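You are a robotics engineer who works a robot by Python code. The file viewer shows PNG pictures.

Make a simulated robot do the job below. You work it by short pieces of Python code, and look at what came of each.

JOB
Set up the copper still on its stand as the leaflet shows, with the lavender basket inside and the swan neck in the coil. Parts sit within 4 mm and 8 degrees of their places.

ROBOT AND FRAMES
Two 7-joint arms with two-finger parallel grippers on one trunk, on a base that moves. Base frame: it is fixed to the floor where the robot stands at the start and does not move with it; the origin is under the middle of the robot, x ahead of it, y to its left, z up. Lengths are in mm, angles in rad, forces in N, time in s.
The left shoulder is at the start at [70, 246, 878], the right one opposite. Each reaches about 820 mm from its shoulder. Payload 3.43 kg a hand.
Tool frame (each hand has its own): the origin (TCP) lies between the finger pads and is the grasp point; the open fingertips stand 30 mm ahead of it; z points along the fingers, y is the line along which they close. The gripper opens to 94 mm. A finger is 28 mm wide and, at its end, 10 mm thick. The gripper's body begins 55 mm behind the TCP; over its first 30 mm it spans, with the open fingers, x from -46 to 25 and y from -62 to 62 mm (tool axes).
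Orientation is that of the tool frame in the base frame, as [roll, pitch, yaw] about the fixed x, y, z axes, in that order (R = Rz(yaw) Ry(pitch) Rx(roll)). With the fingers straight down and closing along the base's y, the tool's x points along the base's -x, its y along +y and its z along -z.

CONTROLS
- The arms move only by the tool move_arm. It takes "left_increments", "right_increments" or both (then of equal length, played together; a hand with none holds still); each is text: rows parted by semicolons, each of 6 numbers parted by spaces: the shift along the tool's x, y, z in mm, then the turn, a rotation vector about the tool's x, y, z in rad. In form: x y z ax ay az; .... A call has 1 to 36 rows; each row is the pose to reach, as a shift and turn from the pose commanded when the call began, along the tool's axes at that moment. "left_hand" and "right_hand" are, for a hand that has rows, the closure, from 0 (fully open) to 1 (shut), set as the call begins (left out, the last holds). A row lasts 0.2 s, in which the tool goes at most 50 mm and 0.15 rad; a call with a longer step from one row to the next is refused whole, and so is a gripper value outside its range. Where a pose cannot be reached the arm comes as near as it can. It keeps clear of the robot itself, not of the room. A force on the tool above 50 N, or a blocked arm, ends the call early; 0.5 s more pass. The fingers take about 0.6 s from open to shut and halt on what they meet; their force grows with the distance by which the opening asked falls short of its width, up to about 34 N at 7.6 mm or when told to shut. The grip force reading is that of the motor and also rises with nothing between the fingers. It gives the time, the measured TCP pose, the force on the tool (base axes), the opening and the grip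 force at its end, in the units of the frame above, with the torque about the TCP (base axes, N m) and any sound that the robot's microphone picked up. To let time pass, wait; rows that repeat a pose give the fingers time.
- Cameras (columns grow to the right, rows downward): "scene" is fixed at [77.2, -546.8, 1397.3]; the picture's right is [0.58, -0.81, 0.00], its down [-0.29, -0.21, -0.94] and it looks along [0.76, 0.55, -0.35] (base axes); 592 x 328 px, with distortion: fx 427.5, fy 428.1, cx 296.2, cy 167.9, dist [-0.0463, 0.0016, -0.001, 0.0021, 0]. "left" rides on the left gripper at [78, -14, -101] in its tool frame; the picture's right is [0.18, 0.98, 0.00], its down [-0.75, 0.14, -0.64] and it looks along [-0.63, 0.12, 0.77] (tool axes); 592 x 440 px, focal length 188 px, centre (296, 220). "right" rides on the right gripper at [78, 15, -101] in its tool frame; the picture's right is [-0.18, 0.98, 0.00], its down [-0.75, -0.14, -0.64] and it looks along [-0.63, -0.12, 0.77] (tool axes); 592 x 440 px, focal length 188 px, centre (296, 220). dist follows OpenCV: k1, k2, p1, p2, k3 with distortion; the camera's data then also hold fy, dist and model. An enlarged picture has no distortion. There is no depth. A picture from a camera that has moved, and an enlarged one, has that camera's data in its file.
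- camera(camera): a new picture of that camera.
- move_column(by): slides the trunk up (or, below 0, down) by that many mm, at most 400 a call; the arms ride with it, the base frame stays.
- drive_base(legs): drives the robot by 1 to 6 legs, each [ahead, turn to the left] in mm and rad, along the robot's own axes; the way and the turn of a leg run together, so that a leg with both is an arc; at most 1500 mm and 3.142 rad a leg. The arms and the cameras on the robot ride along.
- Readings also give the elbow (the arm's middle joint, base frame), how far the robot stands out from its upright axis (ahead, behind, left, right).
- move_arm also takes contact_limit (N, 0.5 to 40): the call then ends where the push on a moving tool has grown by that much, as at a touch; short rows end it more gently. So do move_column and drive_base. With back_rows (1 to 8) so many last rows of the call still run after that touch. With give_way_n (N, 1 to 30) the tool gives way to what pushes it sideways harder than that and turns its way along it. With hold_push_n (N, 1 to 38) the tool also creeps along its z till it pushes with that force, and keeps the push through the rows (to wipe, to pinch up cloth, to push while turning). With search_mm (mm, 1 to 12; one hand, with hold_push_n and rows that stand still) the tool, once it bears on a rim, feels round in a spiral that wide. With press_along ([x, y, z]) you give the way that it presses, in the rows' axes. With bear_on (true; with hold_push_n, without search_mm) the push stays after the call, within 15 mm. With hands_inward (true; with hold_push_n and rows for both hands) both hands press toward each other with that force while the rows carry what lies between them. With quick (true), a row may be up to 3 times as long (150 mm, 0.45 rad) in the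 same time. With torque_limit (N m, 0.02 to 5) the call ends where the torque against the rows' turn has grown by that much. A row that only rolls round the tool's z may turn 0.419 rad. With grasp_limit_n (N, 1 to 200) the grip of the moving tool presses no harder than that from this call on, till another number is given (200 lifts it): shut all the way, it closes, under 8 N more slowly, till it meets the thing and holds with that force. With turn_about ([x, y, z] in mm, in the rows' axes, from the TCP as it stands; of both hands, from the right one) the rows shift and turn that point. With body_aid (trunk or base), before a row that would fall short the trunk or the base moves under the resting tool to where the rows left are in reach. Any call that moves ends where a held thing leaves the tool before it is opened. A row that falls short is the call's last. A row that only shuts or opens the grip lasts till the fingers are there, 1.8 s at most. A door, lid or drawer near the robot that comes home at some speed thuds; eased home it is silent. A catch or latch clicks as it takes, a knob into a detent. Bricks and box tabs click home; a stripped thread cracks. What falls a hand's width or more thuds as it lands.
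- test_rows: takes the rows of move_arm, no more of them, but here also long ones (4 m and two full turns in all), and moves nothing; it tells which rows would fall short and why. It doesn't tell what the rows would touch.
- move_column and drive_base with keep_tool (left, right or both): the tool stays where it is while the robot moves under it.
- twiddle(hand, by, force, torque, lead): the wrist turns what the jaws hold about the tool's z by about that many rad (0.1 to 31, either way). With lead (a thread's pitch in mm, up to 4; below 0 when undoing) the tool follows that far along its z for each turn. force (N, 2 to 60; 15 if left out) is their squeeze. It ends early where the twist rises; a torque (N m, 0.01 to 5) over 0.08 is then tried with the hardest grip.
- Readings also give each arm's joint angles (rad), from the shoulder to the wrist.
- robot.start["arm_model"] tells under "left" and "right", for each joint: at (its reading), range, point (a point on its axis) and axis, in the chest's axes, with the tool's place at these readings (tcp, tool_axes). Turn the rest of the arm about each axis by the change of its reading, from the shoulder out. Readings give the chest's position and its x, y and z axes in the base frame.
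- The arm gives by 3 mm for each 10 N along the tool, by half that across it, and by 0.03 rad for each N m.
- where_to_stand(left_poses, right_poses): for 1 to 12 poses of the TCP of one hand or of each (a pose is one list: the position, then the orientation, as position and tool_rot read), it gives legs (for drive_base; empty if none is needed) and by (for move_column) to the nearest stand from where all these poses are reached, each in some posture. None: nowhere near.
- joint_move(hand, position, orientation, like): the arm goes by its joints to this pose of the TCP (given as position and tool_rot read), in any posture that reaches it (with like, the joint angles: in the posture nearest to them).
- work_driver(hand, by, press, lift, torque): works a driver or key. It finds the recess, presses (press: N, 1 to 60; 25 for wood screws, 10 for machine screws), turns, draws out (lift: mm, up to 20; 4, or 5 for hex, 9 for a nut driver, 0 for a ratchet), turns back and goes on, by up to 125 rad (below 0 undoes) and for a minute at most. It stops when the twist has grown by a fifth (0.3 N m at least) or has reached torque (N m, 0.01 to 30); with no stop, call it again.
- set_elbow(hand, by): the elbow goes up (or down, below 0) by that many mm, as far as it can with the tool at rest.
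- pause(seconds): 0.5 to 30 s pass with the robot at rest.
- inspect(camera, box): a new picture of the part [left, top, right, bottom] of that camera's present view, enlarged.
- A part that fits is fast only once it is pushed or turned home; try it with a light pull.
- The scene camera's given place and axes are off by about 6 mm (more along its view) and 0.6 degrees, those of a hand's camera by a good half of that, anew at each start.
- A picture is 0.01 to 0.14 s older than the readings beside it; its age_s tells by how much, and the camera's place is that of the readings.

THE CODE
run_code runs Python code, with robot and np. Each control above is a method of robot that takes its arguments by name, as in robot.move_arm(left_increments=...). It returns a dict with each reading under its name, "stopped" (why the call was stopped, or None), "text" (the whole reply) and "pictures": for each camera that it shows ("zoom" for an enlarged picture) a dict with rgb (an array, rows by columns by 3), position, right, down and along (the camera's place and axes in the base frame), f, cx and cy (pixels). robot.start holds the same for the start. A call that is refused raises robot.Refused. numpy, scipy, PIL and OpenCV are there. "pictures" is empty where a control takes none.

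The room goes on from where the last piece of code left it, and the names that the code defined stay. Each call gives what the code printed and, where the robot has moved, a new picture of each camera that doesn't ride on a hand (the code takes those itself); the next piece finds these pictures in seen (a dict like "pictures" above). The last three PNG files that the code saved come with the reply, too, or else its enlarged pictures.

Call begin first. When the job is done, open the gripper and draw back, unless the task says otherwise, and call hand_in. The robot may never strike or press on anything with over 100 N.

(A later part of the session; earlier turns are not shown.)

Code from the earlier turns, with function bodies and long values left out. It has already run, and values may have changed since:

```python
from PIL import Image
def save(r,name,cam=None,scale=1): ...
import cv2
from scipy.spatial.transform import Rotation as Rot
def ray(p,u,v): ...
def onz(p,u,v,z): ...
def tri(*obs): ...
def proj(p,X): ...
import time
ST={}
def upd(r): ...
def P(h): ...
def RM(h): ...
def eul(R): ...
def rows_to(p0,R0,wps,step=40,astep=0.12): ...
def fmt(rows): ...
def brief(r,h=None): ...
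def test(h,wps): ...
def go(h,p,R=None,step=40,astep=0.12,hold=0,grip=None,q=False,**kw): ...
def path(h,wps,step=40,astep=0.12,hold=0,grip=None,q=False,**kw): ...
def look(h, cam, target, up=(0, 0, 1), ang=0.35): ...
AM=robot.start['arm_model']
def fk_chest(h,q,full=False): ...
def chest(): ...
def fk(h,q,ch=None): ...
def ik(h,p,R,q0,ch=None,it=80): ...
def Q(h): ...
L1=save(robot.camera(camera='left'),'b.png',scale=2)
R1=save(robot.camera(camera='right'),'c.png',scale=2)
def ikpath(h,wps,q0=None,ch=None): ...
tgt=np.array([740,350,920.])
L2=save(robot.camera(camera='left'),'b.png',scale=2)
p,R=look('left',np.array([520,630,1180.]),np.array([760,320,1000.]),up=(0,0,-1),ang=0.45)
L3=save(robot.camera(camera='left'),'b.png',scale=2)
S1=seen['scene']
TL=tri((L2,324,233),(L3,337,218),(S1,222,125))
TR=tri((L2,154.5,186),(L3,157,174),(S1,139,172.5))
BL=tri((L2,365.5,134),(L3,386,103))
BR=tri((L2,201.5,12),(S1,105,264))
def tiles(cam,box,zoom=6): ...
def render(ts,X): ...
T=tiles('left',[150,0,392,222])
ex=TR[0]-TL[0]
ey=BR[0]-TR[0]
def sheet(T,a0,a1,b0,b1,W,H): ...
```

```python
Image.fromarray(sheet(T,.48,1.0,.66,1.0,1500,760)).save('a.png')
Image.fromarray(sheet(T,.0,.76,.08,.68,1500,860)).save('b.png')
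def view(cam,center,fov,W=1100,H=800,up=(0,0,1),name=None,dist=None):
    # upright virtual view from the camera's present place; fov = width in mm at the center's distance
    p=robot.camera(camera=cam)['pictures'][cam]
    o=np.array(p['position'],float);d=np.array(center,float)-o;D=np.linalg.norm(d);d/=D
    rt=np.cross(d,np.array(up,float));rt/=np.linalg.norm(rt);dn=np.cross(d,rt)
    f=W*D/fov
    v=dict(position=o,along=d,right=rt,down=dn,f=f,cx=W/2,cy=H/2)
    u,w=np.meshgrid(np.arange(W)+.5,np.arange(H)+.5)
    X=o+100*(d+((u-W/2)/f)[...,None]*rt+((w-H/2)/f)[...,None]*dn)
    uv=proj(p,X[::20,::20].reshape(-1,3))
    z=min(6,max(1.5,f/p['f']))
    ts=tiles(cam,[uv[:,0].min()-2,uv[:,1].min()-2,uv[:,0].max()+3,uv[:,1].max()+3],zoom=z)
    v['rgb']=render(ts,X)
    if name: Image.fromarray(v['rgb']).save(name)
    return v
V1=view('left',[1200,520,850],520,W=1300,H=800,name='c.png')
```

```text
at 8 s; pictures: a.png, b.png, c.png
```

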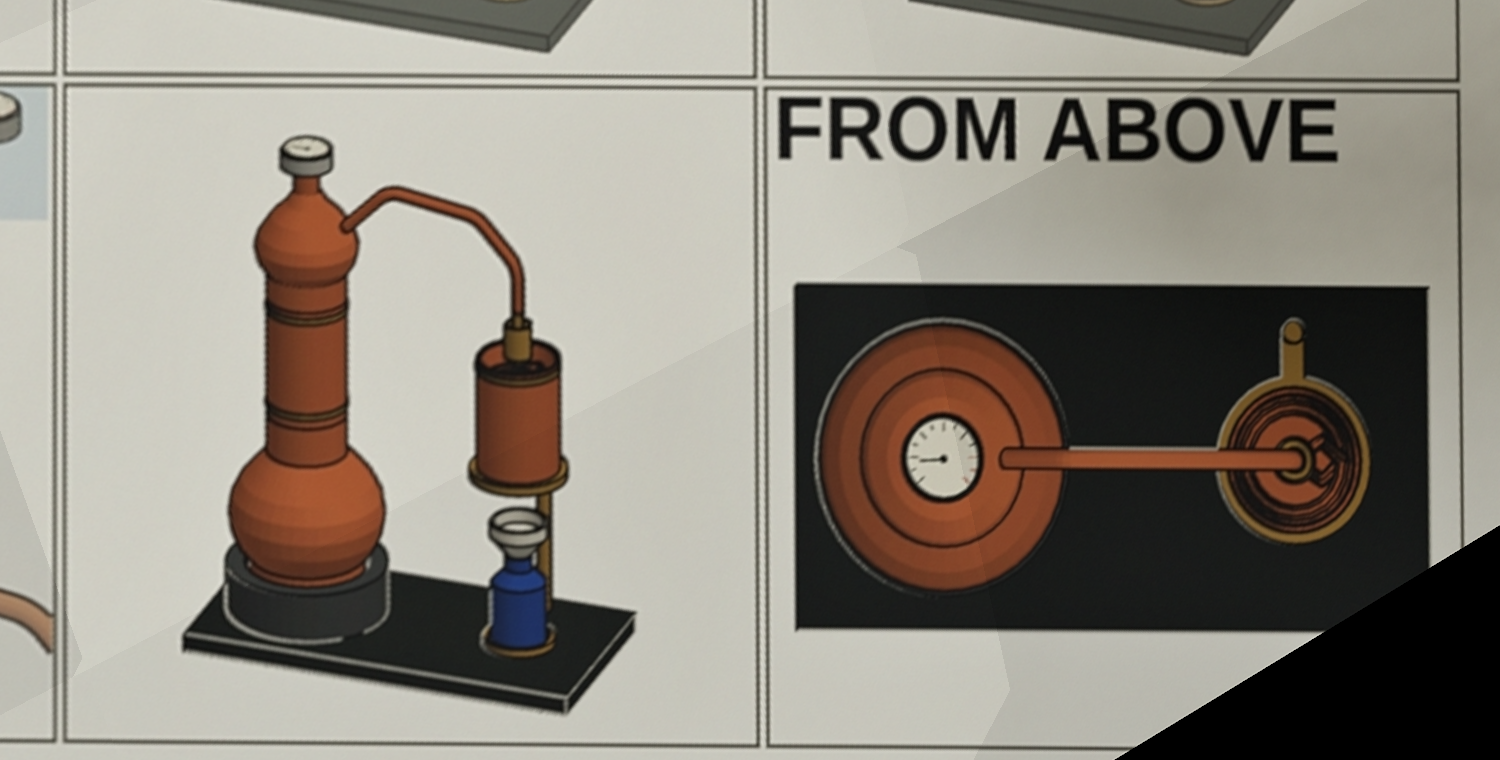

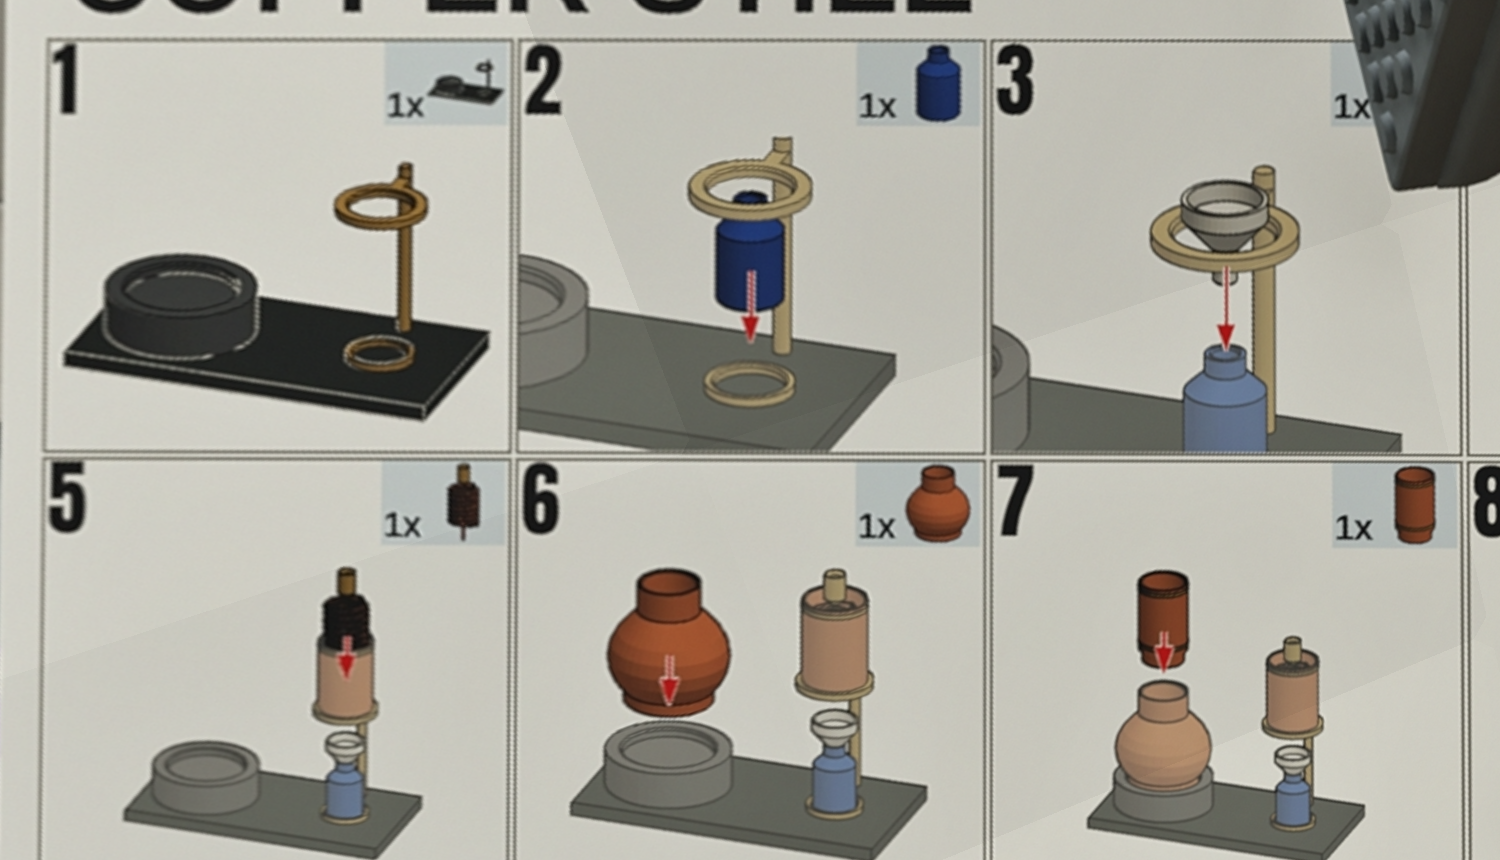

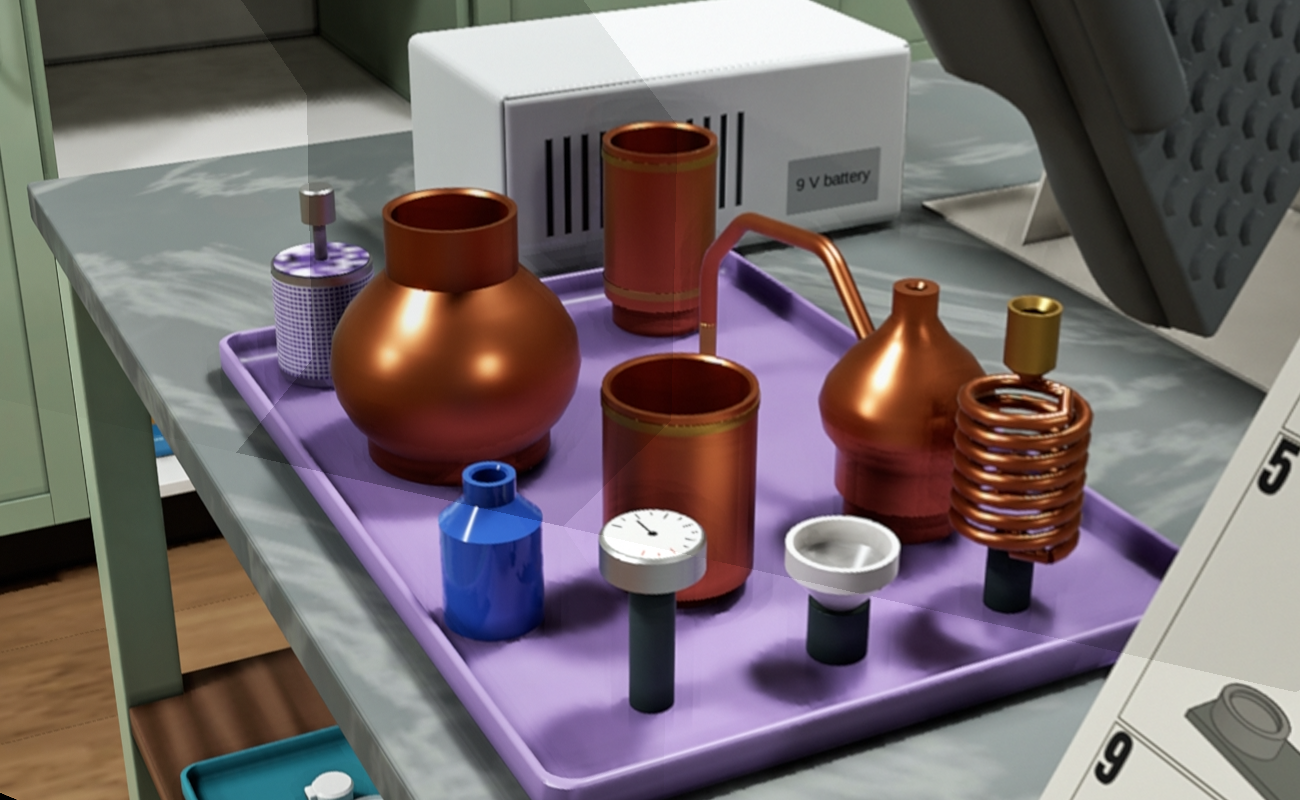

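```python
RD=np.array([[-1,0,0],[0,1,0],[0,0,-1.]])
def Rz(a): return Rot.from_euler('z',a).as_matrix()
Sz=robot.inspect(camera='scene',box=[205,125,295,190])['pictures']['zoom']
pts=dict(pot=((452,205),(472,102)),col=((660,138),(888,108)),cool=((681,383),(391,285)),bottle=((489,473),(220,320)),funnel=((843,542),(382,458)),coil=((1034,305),(569,273)),head=((916,286),(654,263)),basket=((317,191),(521,77)),tip=((707,325),(795,320)))
O=np.array([391,418,0.]);th0=np.arctan2(-10.3+384.7,1939.5-798.3);print(th0)
def tf(X): 
    d=np.array(X,float)-O;return Rz(-th0)@d
def ft(X): return O+Rz(th0)@np.array(X,float)
for k,(a_,b_) in pts.items():
    X,e=tri((V1,*a_),(Sz,b_[0]/2,b_[1]/2));print(k,X,e,tf(X))
for u,v in ((315,0),(350,55),(450,76),(500,20),(455,78),(508,25)):
    print('L',onz(L1,u/2,v/2,0),onz(L1,u/2,v/2,150))
for u,v in ((528,60),(600,152),(672,143),(728,60)):
    print('R',onz(R1,u/2,v/2,0),onz(R1,u/2,v/2,150))
print(tri((R1,315/2*2.115,465/2),(S1,286,224)), tri((R1,665/2,430/2),(S1,286.5,268.5),(L1,291/2,374/2)), tri((R1,688/2,472/2),(S1,300,227),(L1,327/2,430/2)))
go('left',[400,400,1300],RD)
```

```text
0.3170112533871756
pot [1264.7  592.3  918.5] [4.7, 4.7] [ 884.5 -106.7  918.5]
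col [1392.5  485.2  902.6] [6.0, 6.0] [ 972.6 -248.3  902.6]
cool [1139.8  518.5  890.9] [5.2, 5.2] [ 742.8 -138.   890.9]
bottle [1122.   590.4  868.6] [4.6, 4.6] [748.3 -64.1 868.6]
funnel [1082.5  470.8  852.5] [4.9, 4.9] [ 673.5 -165.4  852.5]
coil [1106.3  400.   927.7] [5.2, 5.2] [ 674.1 -240.1  927.7]
head [1174.5  421.5  908.8] [5.2, 5.2] [ 745.5 -240.9  908.8]
basket [1353.1  648.4  897.9] [5.6, 5.6] [986.  -80.9 897.9]
tip [1317.6  475.2  835.7] [5.7, 5.7] [ 898.3 -234.5  835.7]
L [ 143.9 -274.     0. ] [ 155.6 -197.8  150. ]
L [ 233.7 -206.7    0. ] [ 236.3 -137.3  150. ]
L [225.8  64.3   0. ] [229.2 106.3 150. ]
L [ 90.7 201.4   0. ] [107.8 229.6 150. ]
L [227.4  78.1   0. ] [230.7 118.8 150. ]
L [ 95.9 222.7   0. ] [112.4 248.8 150. ]
R [  17.8 -251.7    0. ] [  35.2 -236.4  150. ]
R [259.9 -85.9   0. ] [253.2 -87.1 150. ]
R [279.3 141.3   0. ] [270.7 117.6 150. ]
R [122.1 306.7   0. ] [129.1 266.5 150. ]
(array([737.7, -46.2, 957.1]), [2.2, 2.2]) (array([745.2, -35.4, 833.5]), [5.5, 2.7, 5.1]) (array([863.1,  12.5, 864.4]), [1.8, 9.8, 11.6])
t=11.2 stop=None
 left p=[401.1, 399.6, 1299.2] rot=[-3.139, 0.006, -3.14] F=[0.0, 0.3, 0.6] T=[-0.01, -0.01, 0.01] gap=94.2 gf=0.1
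  # left joints allow a turn about the tool's z of: [2.793, 0.0]
at 11 s; pictures: scene, 044_zoom.png
```

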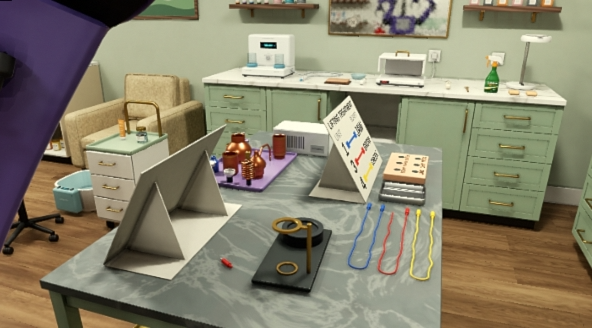

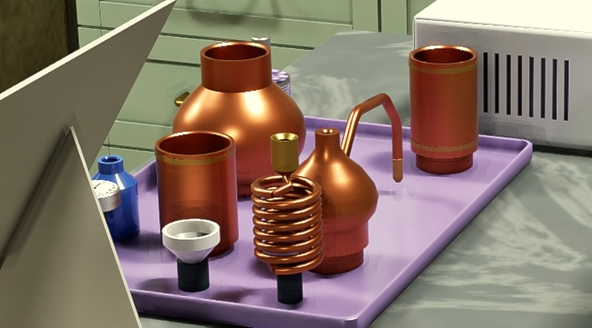

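```python
def base(): return np.array(ST['robot x, y, heading'],float)
def wrap(a): return (a+np.pi)%(2*np.pi)-np.pi
def base_t():
    b=base();x=tf([b[0],b[1],0]);return np.array([x[0],x[1],wrap(b[2]-th0)])
def drive_t(wps,head,q=False):
    # wps: list of (u,v,back) in table frame; head: final heading in table frame
    x,y,h=base_t();legs=[]
    for w in wps:
        u,v=w[:2];back=len(w)>2 and w[2]
        d=np.hypot(u-x,v-y)
        if d<3: continue
        a=np.arctan2(v-y,u-x)+(np.pi if back else 0)
        if abs(wrap(a-h))>0.003: legs.append([0,float(wrap(a-h))])
        legs.append([float(-d if back else d),0]);x,y,h=u,v,a
    if head is not None and abs(wrap(head-h))>0.003: legs.append([0,float(wrap(head-h))])
    r=upd(robot.drive_base(legs=legs))
    print('legs',np.round(legs,2).tolist(),'-> base_t',np.round(base_t(),3).tolist(),'stop',r['stopped'])
    if not q: brief(r)
    return r
drive_t([(-335,-540)],np.radians(-35))
print(ST['stands out'],tf(P('left')),tf(P('right')))
Lp=save(robot.camera(camera='left'),'b.png',scale=2)
Rp=save(robot.camera(camera='right'),'c.png',scale=2)
```

```text
legs [[0.0, -0.69], [309.92, 0.0], [0.0, 0.4]] -> base_t [-338.315, -538.153, -0.607] stop None
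t=17.2 stop=None
 left p=[738.1, 66.9, 1300.1] rot=[3.141, 0.003, 2.846] F=[0.4, 0.1, 0.2] T=[0.0, 0.0, -0.03] gap=94.2 gf=0.0
 right p=[465.0, -386.3, 1410.8] rot=[-3.14, -0.001, 2.845] F=[0.1, 0.5, 0.2] T=[-0.02, -0.03, 0.02] gap=94.0 gf=0.0
[453.0, 272.0, 461.0, 460.0] [ 220.4 -441.8 1300.1] [-180.4 -787.3 1410.8]
at 17 s; pictures: scene, b.png, c.png
```

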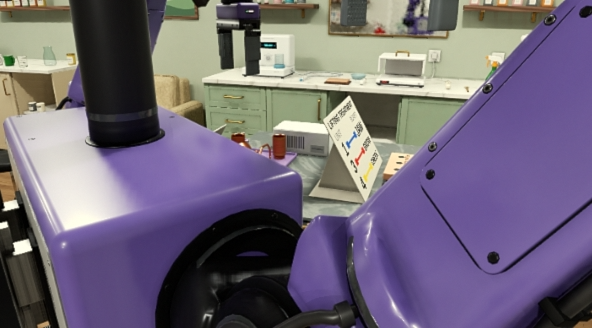

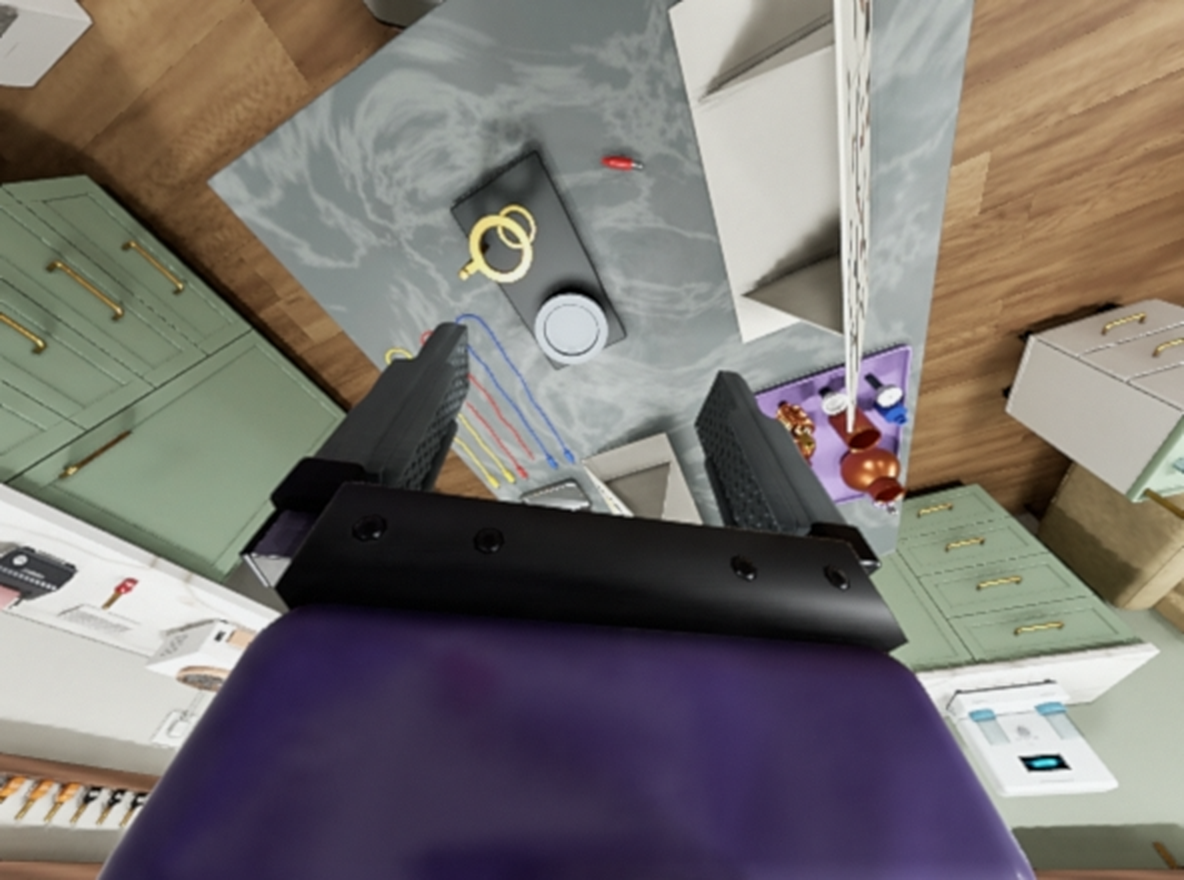

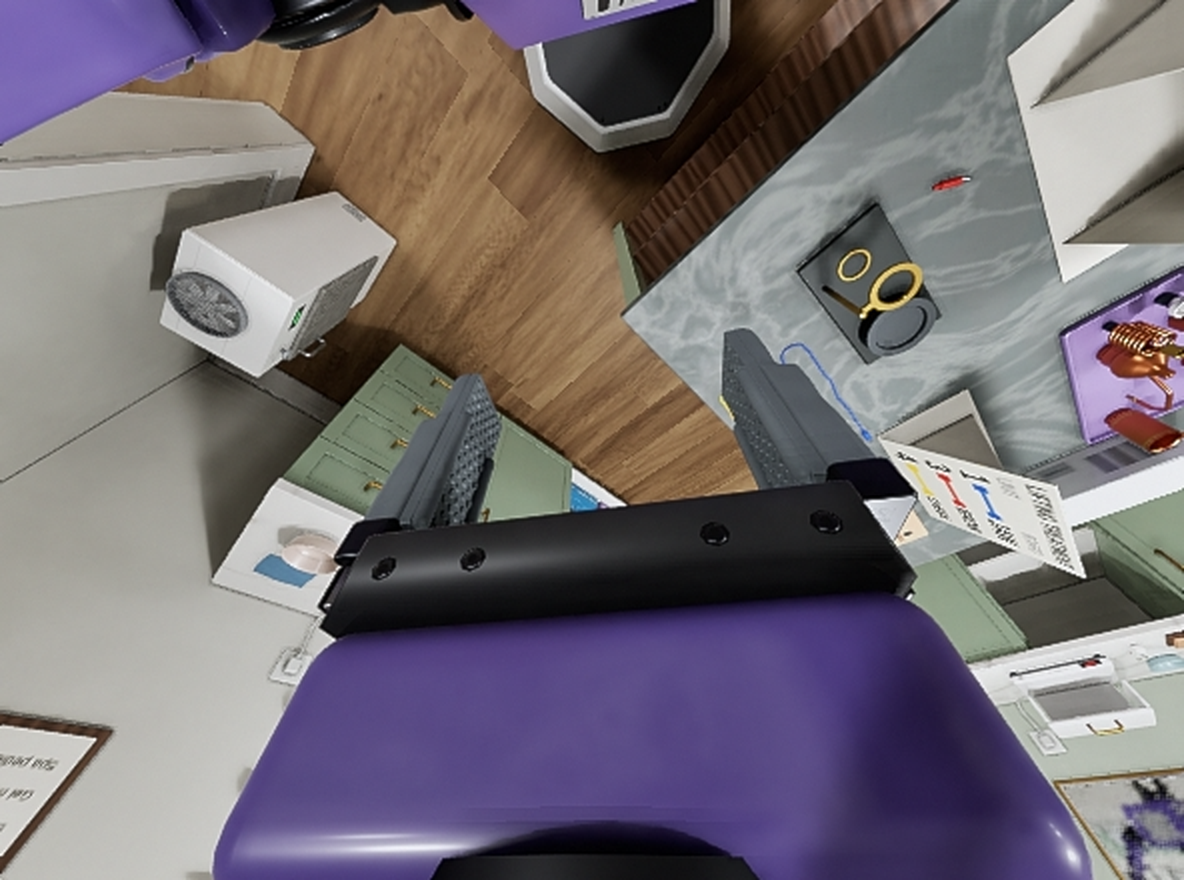

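```python
print(Q('left').round(2).tolist(),Q('right').round(2).tolist(),tf(ST['left_elbow']),ST['left_elbow'],ST['chest position'])
print(tri((Lp,499/2,248/2),(Rp,897/2,286/2)),tri((Lp,516/2,227/2),(Rp,854/2,265/2)),tri((Lp,571/2,328/2),(Rp,900/2,328/2)))
for k in (((499,248),(897,286)),((516,227),(854,265)),((571,328),(900,328)),((537,152),(877,203)),((452,209),(797,269)),((208,181),(622,316))):
    print(tf(tri((Lp,k[0][0]/2,k[0][1]/2),(Rp,k[1][0]/2,k[1][1]/2))[0]))
def Rt(yaw,tilt=0,roll=0):
    # yaw (deg, table frame): heading toward which the camera looks / the fingers lean; tilt: deg from straight down; roll about tool z
    return Rz(th0+np.radians(yaw))@Rot.from_euler('y',-np.radians(tilt)).as_matrix()@RD@Rz(np.radians(roll))
rng=np.random.default_rng(0)
def iks(h,p,R,ch=None,n=14):
    rg=np.array(AM[h]['range']);out=[]
    for i in range(n):
        q0=Q(h) if i==0 else rg[:,0]+rng.random(7)*(rg[:,1]-rg[:,0])
        q,e=ik(h,p,R,q0,ch,it=50)
        if e==0: out.append(q)
    return out
for yaw in (-180,-135,-90,-45,0,45,90,135):
    R=Rt(yaw);p=ft([230,-550,1100])
    q=ikpath('left',[(p,R)]);print(yaw,None if q is None else q.round(2).tolist(), None if q is None else tf(fk('left',q)[2][3]))
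```

```text
[2.9, -0.34, -0.8, 1.69, 1.0, -1.86, -0.21] [2.8, 0.62, 1.42, 1.7, 1.61, 2.59, -2.96] [-112.2 -490.6 1476. ] [437.3, -83.1, 1476.0] [238.3, -199.3, 1208.7]
(array([752.5, -38.2, 952.8]), [3.0, 3.0]) (array([754.1, -38.2, 837.7]), [3.7, 3.7]) (array([891.5,  16.1, 864.6]), [5.6, 5.6])
[ 201.2 -546.1  952.8]
[ 202.8 -546.7  837.7]
[ 350.2 -537.9  864.6]
[ 144.7 -482.5  825.9]
[ 150.  -615.3  822.3]
[  -4.8 -884.3  817.4]
-180 [2.78, -0.05, -0.23, 1.89, 0.45, -1.07, -2.54] [ -38.5 -458.3 1469.8]
-135 [2.73, -0.22, -0.35, 1.89, 0.72, -1.13, -1.92] [ -56.5 -502.1 1458.6]
-90 [2.69, -0.32, -0.42, 1.89, 0.87, -1.18, -1.22] [ -65.7 -526.8 1447.7]
-45 [2.67, -0.36, -0.45, 1.89, 0.92, -1.2, -0.46] [ -68.8 -535.8 1442.7]
0 [2.67, -0.36, -0.45, 1.89, 0.93, -1.21, 0.32] [ -69.  -536.8 1442.1]
45 [2.67, -0.36, -0.45, 1.89, 0.93, -1.21, 1.11] [ -69.  -536.6 1442.3]
90 [2.67, -0.36, -0.45, 1.89, 0.93, -1.21, 1.89] [ -69.1 -536.8 1442.2]
135 [2.67, -0.36, -0.45, 1.89, 0.93, -1.21, 2.68] [ -69.1 -536.8 1442.2]
at 17 s; pictures: none, as the robot has not moved
```

```python
def snap(h,zoom=2,box=(0,0,592,290)):
    ts=tiles(h,list(box),zoom=zoom)
    return dict(h=h,ts=ts,p=P(h),R=RM(h),q=Q(h),base=base())
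CAL=[]
t0=time.time()
views=[([230,-520,1120],0,0),([250,-560,1100],45,0),([260,-560,1100],90,0),([200,-600,1050],40,15),([120,-520,1020],-10,25),([200,-500,1060],-45,10),([260,-520,1100],-90,0),([300,-540,1100],-135,0),([320,-560,1100],-175,0),([300,-520,1200],-90,-10),([330,-550,1050],-30,-10)]
for p,yaw,tilt in views:
    R=Rt(yaw,tilt);pp=ft(p)
    if ikpath('left',[(pp,R)]) is None: print('skip',p,yaw);continue
    r=go('left',pp,R,hold=2,q=True)
    print(p,yaw,tilt,tf(P('left')),np.round(Rot.from_matrix(R.T@RM('left')).as_rotvec(),3).tolist(),tf(ST['left_elbow']),round(time.time()-t0))
    if r['stopped']: break
    CAL.append(snap('left'))
print(len(CAL),len(CAL[0]['ts']))
def ortho(ts,z,u0,u1,v0,v1,res=1.):
    # picture: right = +u, up = +v
    U,V=np.meshgrid(np.arange(u0,u1,res),np.arange(v1,v0,-res))
    X=np.stack([U,V,np.full_like(U,z)],-1).astype(float)@Rz(th0).T+O
    return render(ts,X)
ims=[ortho(c['ts'],810,-20,680,-900,-260,2.) for c in CAL]
while len(ims)%4: ims.append(ims[0]*0)
Image.fromarray(np.vstack([np.hstack(ims[i:i+4]) for i in range(0,len(ims),4)])).save('a.png')
```

```text
[230, -520, 1120] 0 0 [ 231.8 -518.2 1118.5] [0.002, 0.002, -0.003] [ -67.4 -501.4 1461.5] 2
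[250, -560, 1100] 45 0 [ 248.  -560.9 1100.7] [0.002, 0.0, 0.002] [ -43.6 -509.2 1451.9] 10
[260, -560, 1100] 90 0 [ 260.8 -561.3 1101.9] [-0.004, -0.003, 0.002] [ -35.6 -515.1 1444.1] 19
[200, -600, 1050] 40 15 [ 199.7 -599.  1048.5] [0.004, -0.004, -0.005] [ -58.1 -512.7 1454.2] 29
skip [120, -520, 1020] -10
[200, -500, 1060] -45 10 [ 199.  -500.9 1060.3] [0.002, -0.001, 0.001] [ -40.1 -372.7 1478.3] 39
[260, -520, 1100] -90 0 [ 259.1 -519.8 1100. ] [0.003, 0.004, 0.001] [  19.4 -356.2 1454.1] 48
[300, -540, 1100] -135 0 [ 304.2 -540.9 1099. ] [0.006, -0.004, 0.002] [  64.  -340.3 1415.9] 56
[320, -560, 1100] -175 0 [ 317.4 -558.9 1100.2] [0.001, 0.001, 0.001] [  88.  -332.4 1388. ] 65
[300, -520, 1200] -90 -10 [ 299.3 -520.3 1201.5] [-0.007, -0.005, -0.003] [  11.2 -397.8 1459.9] 76
[330, -550, 1050] -30 -10 [ 330.1 -549.7 1049. ] [-0.001, 0.005, -0.004] [  69.9 -468.4 1383.5] 84
10 6
at 40 s; pictures: scene, a.png
```

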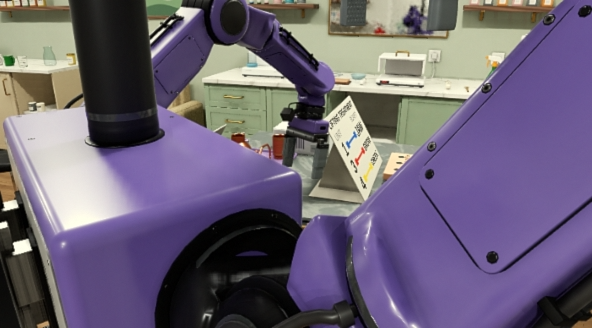

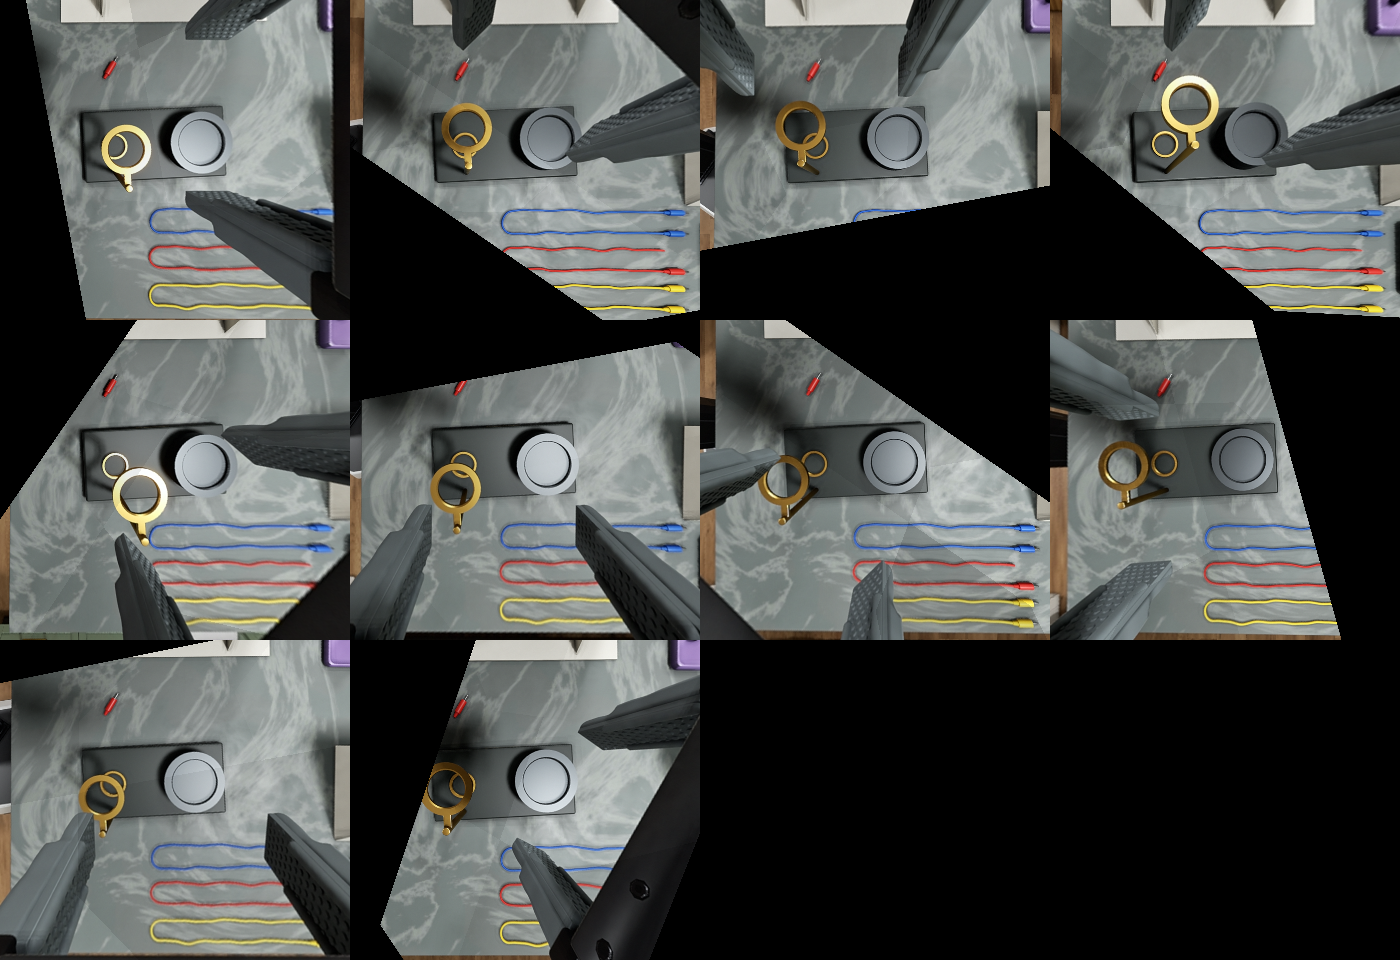

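```python
from scipy.optimize import least_squares
from scipy import ndimage as ndi
U0,U1,V0,V1_=0,680,-880,-290
def prep(ts,z):
    im=ortho(ts,z,U0,U1,V0,V1_,1.);g=np.log(cv2.cvtColor(im,cv2.COLOR_RGB2GRAY).astype(np.float32)+10)
    ok=ndi.binary_erosion(im.sum(2)>0,iterations=8)
    return (cv2.GaussianBlur(g,(0,0),1.0)-cv2.GaussianBlur(g,(0,0),6)),ok
def match(imgs,hw=22,sr=14,stride=30,thr=0.8):
    tr=[]
    for y in range(hw+sr,imgs[0][0].shape[0]-hw-sr,stride):
        for x in range(hw+sr,imgs[0][0].shape[1]-hw-sr,stride):
            u,v=U0+x,V1_-y
            if 105<u<465 and -650<v<-445: continue
            if u>240 and v<-640: continue
            if 160<u<250 and -470<v<-370: continue
            if v>-335: continue
            best=[]
            for ref in range(min(len(imgs),10)):
                g,ok=imgs[ref]
                if not ok[y-hw:y+hw+1,x-hw:x+hw+1].all(): continue
                t=g[y-hw:y+hw+1,x-hw:x+hw+1]
                gy,gx=np.gradient(t);ev=np.linalg.eigvalsh([[(gx*gx).sum(),(gx*gy).sum()],[(gx*gy).sum(),(gy*gy).sum()]])
                if ev[0]<0.25*ev[1]: continue
                obs=[(ref,u,v)]
                for j,(g2,ok2) in enumerate(imgs):
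                    if j==ref or not ok2[y-hw:y+hw+1,x-hw:x+hw+1].all(): continue
                    m=cv2.matchTemplate(g2[y-hw-sr:y+hw+sr+1,x-hw-sr:x+hw+sr+1],t,cv2.TM_CCOEFF_NORMED)
                    iy,ix=np.unravel_index(m.argmax(),m.shape)
                    if m.max()<thr or min(iy,ix)==0 or max(iy,ix)==2*sr: continue
                    dx=0.5*(m[iy,ix-1]-m[iy,ix+1])/(m[iy,ix-1]-2*m[iy,ix]+m[iy,ix+1]);dy=0.5*(m[iy-1,ix]-m[iy+1,ix])/(m[iy-1,ix]-2*m[iy,ix]+m[iy+1,ix])
                    obs.append((j,u+ix+dx-sr,v-(iy+dy-sr)))
                if len(obs)>len(best): best=obs
            if len(best)>=3: tr.append(best)
    return tr
def camR(p): return np.stack([p['right'],p['down'],p['along']],1).astype(float)
np.set_printoptions(precision=5);print(camR(CAL[0]['ts'][0]),CAL[0]['ts'][0]['position'],CAL[0]['ts'][0]['f']);np.set_printoptions(precision=1)
def calib(CAL,z0=810,free=0):
    imgs=[prep(c['ts'],z0) for c in CAL];tr=match(imgs)
    vi=[];ti=[];dc=[]
    for k,t in enumerate(tr):
        for j,u,v in t:
            p=CAL[j]['ts'][0];d=camR(p).T@(ft([u,v,z0])-p['position']);vi.append(j);ti.append(k);dc.append(d/np.linalg.norm(d))
    vi,ti,dc=np.array(vi),np.array(ti),np.array(dc);n=len(CAL)
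    hs=np.array([c['h']=='right' for c in CAL]).astype(int)
    Rs=np.array([camR(c['ts'][0]) for c in CAL]);ps=np.array([c['ts'][0]['position'] for c in CAL])
    def res(x,raw=False):
        D=x[:12].reshape(2,6);z=x[12];E=x[13:].reshape(-1,6) if free else np.zeros((n,6))
        Dv=D[hs]+E
        Rc=Rs@Rot.from_rotvec(Dv[:,3:]/1000).as_matrix();pc=ps+np.einsum('nij,nj->ni',Rs,Dv[:,:3])
        d=np.einsum('nij,nj->ni',Rc[vi],dc);X=(pc[vi]+d*((z-pc[vi,2])/d[:,2])[:,None])[:,:2]
        M=np.stack([np.bincount(ti,X[:,0]),np.bincount(ti,X[:,1])],1)/np.bincount(ti)[:,None]
        e=X-M[ti]
        if raw: return e
        return np.r_[e.ravel()/0.3,(D/[4,4,4,7,7,7]).ravel(),(E/[.3,.3,.3,.7,.7,.7]).ravel() if free else []]
    x0=np.r_[np.zeros(12),z0,np.zeros(6*n if free else 0)]
    s=least_squares(res,x0,loss='soft_l1')
    e=res(s.x,True);e0=res(x0,True)
    print('tracks',len(tr),'obs',len(vi),'median before',np.median(np.linalg.norm(e0,axis=1)).round(2),'after',np.median(np.linalg.norm(e,axis=1)).round(2))
    print('D',s.x[:12].round(2).tolist(),'z',s.x[12].round(2))
    for j in range(n): print(j,(vi==j).sum(),np.median(e[vi==j],0).round(2).tolist(),s.x[13+6*j:19+6*j].round(2).tolist() if free else '')
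    return s.x
x=calib(CAL);x=calib(CAL,free=1)
```

```text
[[-0.4825  0.6708  0.5632]
 [ 0.8759  0.3721  0.3071]
 [-0.0036  0.6415 -0.7671]] [ 702.5  -40.7 1219.9] 375.3
tracks 94 obs 442 median before 6.25 after 0.75
D [-0.63, 0.54, 2.59, -5.31, 7.11, -3.85, 0.0, 0.0, 0.0, 0.0, 0.0, 0.0] z 800.31
0 58 [0.55, -0.08] 
1 30 [0.75, 0.29] 
2 54 [-0.19, -0.65] 
3 27 [-1.81, -0.26] 
4 44 [0.65, 0.13] 
5 52 [-0.42, -0.21] 
6 49 [0.05, 0.41] 
7 30 [-0.77, 0.29] 
8 56 [0.33, 0.09] 
9 42 [-0.14, 0.38] 
tracks 94 obs 442 median before 6.25 after 0.2
D [-0.96, -2.12, 3.77, -8.28, 6.58, -1.98, 0.0, 0.0, 0.0, 0.0, -0.0, 0.0] z 798.49
0 58 [0.0, -0.01] [0.07, -0.28, 0.6, 0.97, 1.34, 0.31]
1 30 [-0.02, -0.0] [0.22, 0.09, -0.44, 0.56, 1.32, 0.03]
2 54 [0.02, -0.02] [0.09, 0.6, -0.56, -1.96, -0.43, 0.21]
3 27 [-0.05, -0.06] [-0.43, -0.02, 0.63, -0.92, -1.24, -0.87]
4 44 [0.02, 0.01] [-0.1, -0.07, -0.26, 1.48, -1.78, 1.59]
5 52 [-0.01, -0.04] [0.25, -0.02, 0.57, 0.6, 0.83, -0.3]
6 49 [0.02, 0.02] [-0.32, -0.07, 0.16, -0.94, 0.32, -0.57]
7 30 [-0.01, 0.01] [0.26, 0.01, -0.77, -0.05, 0.34, 0.33]
8 56 [-0.01, -0.03] [-0.22, -0.39, 0.39, -0.09, -0.14, -0.29]
9 42 [0.01, 0.01] [0.0, 0.41, -0.22, -0.25, -0.95, 0.05]
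at 40 s; pictures: none, as the robot has not moved
```

```python
def tryviews(h,views,store):
    for p,yaw,tilt,roll in views:
        R=Rt(yaw,tilt,roll);pp=ft(p)
        if ikpath(h,[(pp,R)]) is None: print('skip',p,yaw);continue
        r=go(h,pp,R,hold=2,q=True)
        print(p,yaw,tilt,tf(P(h)),np.round(Rot.from_matrix(R.T@RM(h)).as_rotvec(),3).tolist(),tf(ST[h+'_elbow']))
        if r['stopped']: break
        store.append(snap(h))
tryviews('left',[([200,-520,1030],-30,25,0),([130,-500,1000],-50,20,0),([90,-520,930],-60,10,0),([100,-560,1020],-90,-10,0),([200,-450,1200],-60,10,0)],CAL)
go('left',ft([230,-380,1280]),Rt(-35,0))
for p,yaw,tilt in (([50,-760,1200],0,10),([50,-760,1100],30,25),([100,-740,1080],60,10),([60,-700,1050],0,20),([100,-700,1100],-40,0),([100,-760,1000],50,30)):
    q=ikpath('right',[(ft(p),Rt(yaw,tilt))]);print(p,yaw,tilt,None if q is None else (q.round(2).tolist(),tf(fk('right',q)[2][3])))
```

```text
[200, -520, 1030] -30 25 [ 199.4 -520.1 1030.2] [-0.002, -0.003, 0.001] [ -36.3 -395.7 1482.7]
skip [130, -500, 1000] -50
skip [90, -520, 930] -60
[100, -560, 1020] -90 -10 [ 100.2 -559.  1018.1] [0.0, -0.002, 0.002] [ -47.4 -453.1 1476.2]
skip [200, -450, 1200] -60
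t=48.4 stop=None
 left p=[719.3, 94.9, 1240.9] rot=[3.136, -0.023, 2.698] F=[0.6, -0.9, 0.3] T=[-0.01, 0.02, -0.01] gap=94.2 gf=0.0
  # left hand out of reach, approached as far as the arm can: row 8 (row 8: joint 1, 6 at its end (1 is at the shoulder); short by 15.0 mm and 0.035 rad) | left joints allow a turn about the tool's z of: [4.538, -1.396]
[50, -760, 1200] 0 10 ([2.19, 0.27, 1.42, 1.63, 1.52, 1.72, -2.96], array([-254.6, -956.9, 1372.3]))
[50, -760, 1100] 30 25 None
[100, -740, 1080] 60 10 None
[60, -700, 1050] 0 20 ([1.99, 0.15, 1.28, 1.85, 1.25, 1.27, -2.4], array([-210.4, -949. , 1321.1]))
[100, -700, 1100] -40 0 ([2.02, -0.09, 1.3, 1.3, 1.57, 1.7, -2.29], array([-176.2, -887.6, 1326.4]))
[100, -760, 1000] 50 30 None
at 48 s; pictures: scene, 133_zoom.png, 134_zoom.png, 135_zoom.png
```

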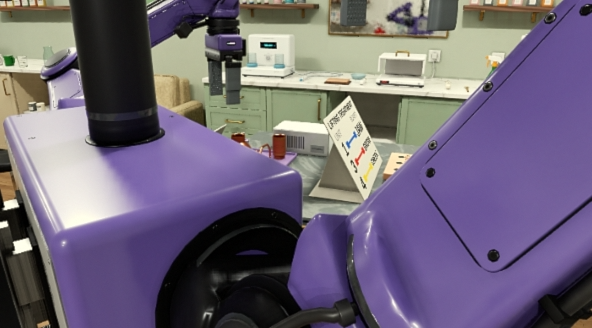

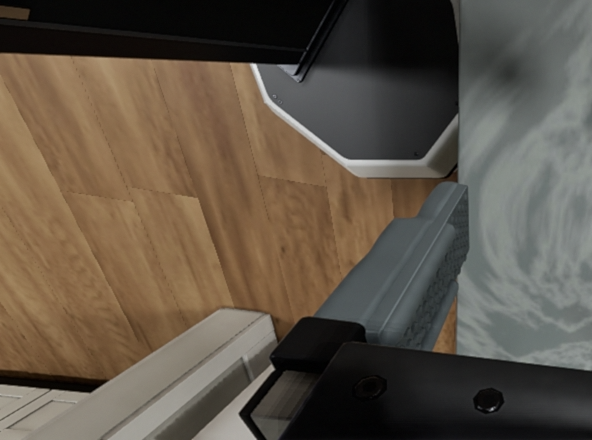

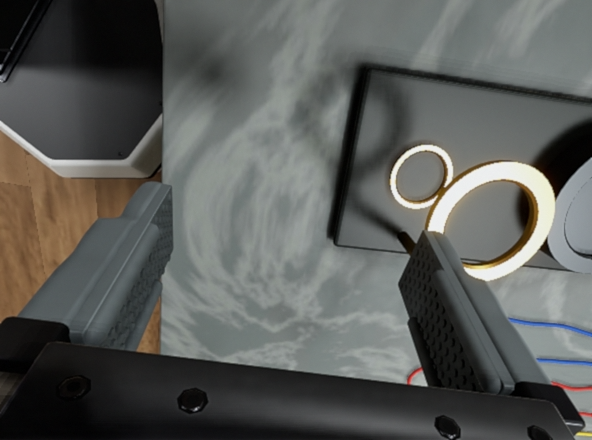

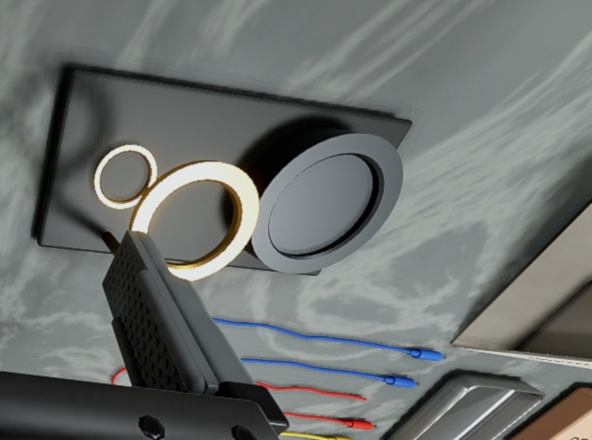

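```python
def blank(): Image.fromarray(np.zeros((8,8,3),np.uint8)).save('z.png')
tryviews('right',[([60,-720,1200],-10,15,0),([60,-700,1060],0,20,0),([100,-700,1100],-45,0,0),([100,-700,1080],-90,0,0),([100,-720,1080],-135,-10,0),([80,-720,1080],0,30,170),([60,-740,1020],20,45,180),([60,-740,1080],30,30,-130),([100,-720,1080],30,20,-100),([40,-780,1050],35,60,180)],CAL)
print(Q('right').round(2).tolist())
xx=calib(CAL,800);xx=calib(CAL,800,free=1)
Rp=save(robot.camera(camera='right'),'c.png',scale=2)
```

```text
[60, -720, 1200] -10 15 [  60.4 -719.2 1201.1] [0.0, -0.004, -0.001] [-239.  -932.3 1382.3]
[60, -700, 1060] 0 20 [  60.  -699.1 1060.8] [-0.001, 0.002, 0.002] [-210.3 -949.3 1320.4]
[100, -700, 1100] -45 0 [  99.7 -701.1 1099.6] [0.004, -0.0, -0.002] [-174.8 -890.1 1322.1]
[100, -700, 1080] -90 0 [ 101.  -700.4 1079.4] [0.002, 0.0, 0.004] [-173.7 -895.1 1309.4]
[100, -720, 1080] -135 -10 [  99.2 -718.  1080.2] [-0.002, 0.003, -0.005] [-195.  -942.9 1290.5]
[80, -720, 1080] 0 30 [  79.3 -720.7 1081.7] [0.005, -0.005, 0.005] [-225.5 -980.2 1299.2]
[60, -740, 1020] 20 45 [  61.8 -741.2 1018.5] [-0.008, 0.005, -0.007] [ -282.5 -1032.7  1222.4]
[60, -740, 1080] 30 30 [  60.9 -739.2 1081.6] [0.006, -0.003, 0.003] [ -263.7 -1020.7  1247.5]
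[100, -720, 1080] 30 20 [  96.8 -719.2 1078.5] [-0.002, -0.001, -0.003] [-209.5 -978.7 1256.5]
[40, -780, 1050] 35 60 [  41.5 -781.6 1049. ] [-0.007, 0.003, 0.003] [ -360.  -1067.2  1219.1]
[1.67, 0.85, 1.27, 2.17, 1.1, 0.36, 0.26]
tracks 96 obs 1053 median before 5.04 after 0.83
D [-1.35, 1.24, 0.65, -6.46, 8.02, -1.66, -3.61, 0.07, -1.5, 2.02, -2.51, -3.85] z 801.48
0 52 [0.46, 0.05] 
1 29 [0.25, 0.69] 
2 52 [-0.14, -0.85] 
3 27 [-2.67, -0.2] 
4 48 [0.75, 0.14] 
5 45 [-0.11, -0.16] 
6 53 [0.11, 0.15] 
7 25 [-0.86, 0.12] 
8 47 [0.26, -0.14] 
9 39 [0.07, 0.38] 
10 43 [-0.36, -0.32] 
11 53 [-1.16, -0.26] 
12 40 [0.45, 0.46] 
13 55 [-0.03, 0.2] 
14 63 [0.16, 0.47] 
15 38 [-0.83, -0.58] 
16 50 [-0.04, 1.02] 
17 56 [-1.04, -0.58] 
18 46 [0.38, 0.02] 
19 48 [0.65, -0.54] 
20 80 [1.3, 0.34] 
21 64 [0.02, 0.08] 
tracks 96 obs 1053 median before 5.04 after 0.17
D [-1.01, 0.38, 0.79, -7.97, 7.5, -2.39, -3.62, 0.07, -2.18, 1.16, -2.3, -4.9] z 801.47
0 52 [0.0, 0.01] [-0.02, -0.36, 0.62, 0.99, 0.8, 0.04]
1 29 [-0.01, -0.02] [0.01, 0.03, -0.43, 0.95, 0.9, -0.11]
2 52 [0.02, 0.03] [0.05, 0.71, -0.43, -1.14, -0.83, 0.15]
3 27 [-0.0, -0.05] [-1.09, 0.17, 1.22, -1.09, -1.13, -0.6]
4 48 [0.0, -0.01] [-0.1, -0.04, 0.1, 0.83, -2.58, 1.34]
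5 45 [0.01, 0.0] [0.2, -0.2, 0.78, 0.42, 0.41, 0.03]
6 53 [0.01, -0.01] [-0.41, -0.11, 0.22, -0.9, 0.23, -0.45]
7 25 [-0.05, 0.02] [0.35, -0.05, -0.52, 0.11, 0.2, -0.05]
8 47 [0.01, 0.02] [-0.21, -0.69, 0.19, 0.08, -0.23, -0.53]
9 39 [0.0, 0.0] [-0.01, 0.04, -0.25, 0.15, -1.33, 0.01]
10 43 [-0.01, 0.02] [0.15, 0.26, -0.27, -0.21, 0.35, 0.21]
11 53 [-0.02, -0.0] [0.4, 0.21, -0.14, -0.67, 0.85, 0.39]
12 40 [0.02, 0.02] [-0.1, -0.63, 0.15, 0.45, -0.76, 0.11]
13 55 [0.0, 0.03] [-0.11, -0.17, 0.14, 0.46, -0.27, 0.35]
14 63 [0.0, 0.01] [-0.6, -0.05, -0.24, -0.29, -0.19, -0.77]
15 38 [0.0, 0.01] [0.32, -0.23, 0.19, 0.45, 1.11, 0.02]
16 50 [0.0, 0.02] [0.32, 1.39, -0.94, -0.32, 0.06, 1.18]
17 56 [-0.01, 0.0] [0.17, -0.6, -1.12, 0.65, -0.51, -0.83]
18 46 [0.03, 0.01] [-0.42, -0.06, 0.13, -0.81, 0.64, -0.24]
19 48 [0.01, 0.01] [-0.09, 0.49, -0.51, -1.85, -0.49, -0.77]
20 80 [0.01, -0.01] [0.66, 0.67, 0.34, -0.32, 1.19, 1.28]
21 64 [-0.01, 0.01] [-0.08, 0.18, 0.45, 0.56, 0.02, 0.1]
at 69 s; pictures: scene, c.png
```

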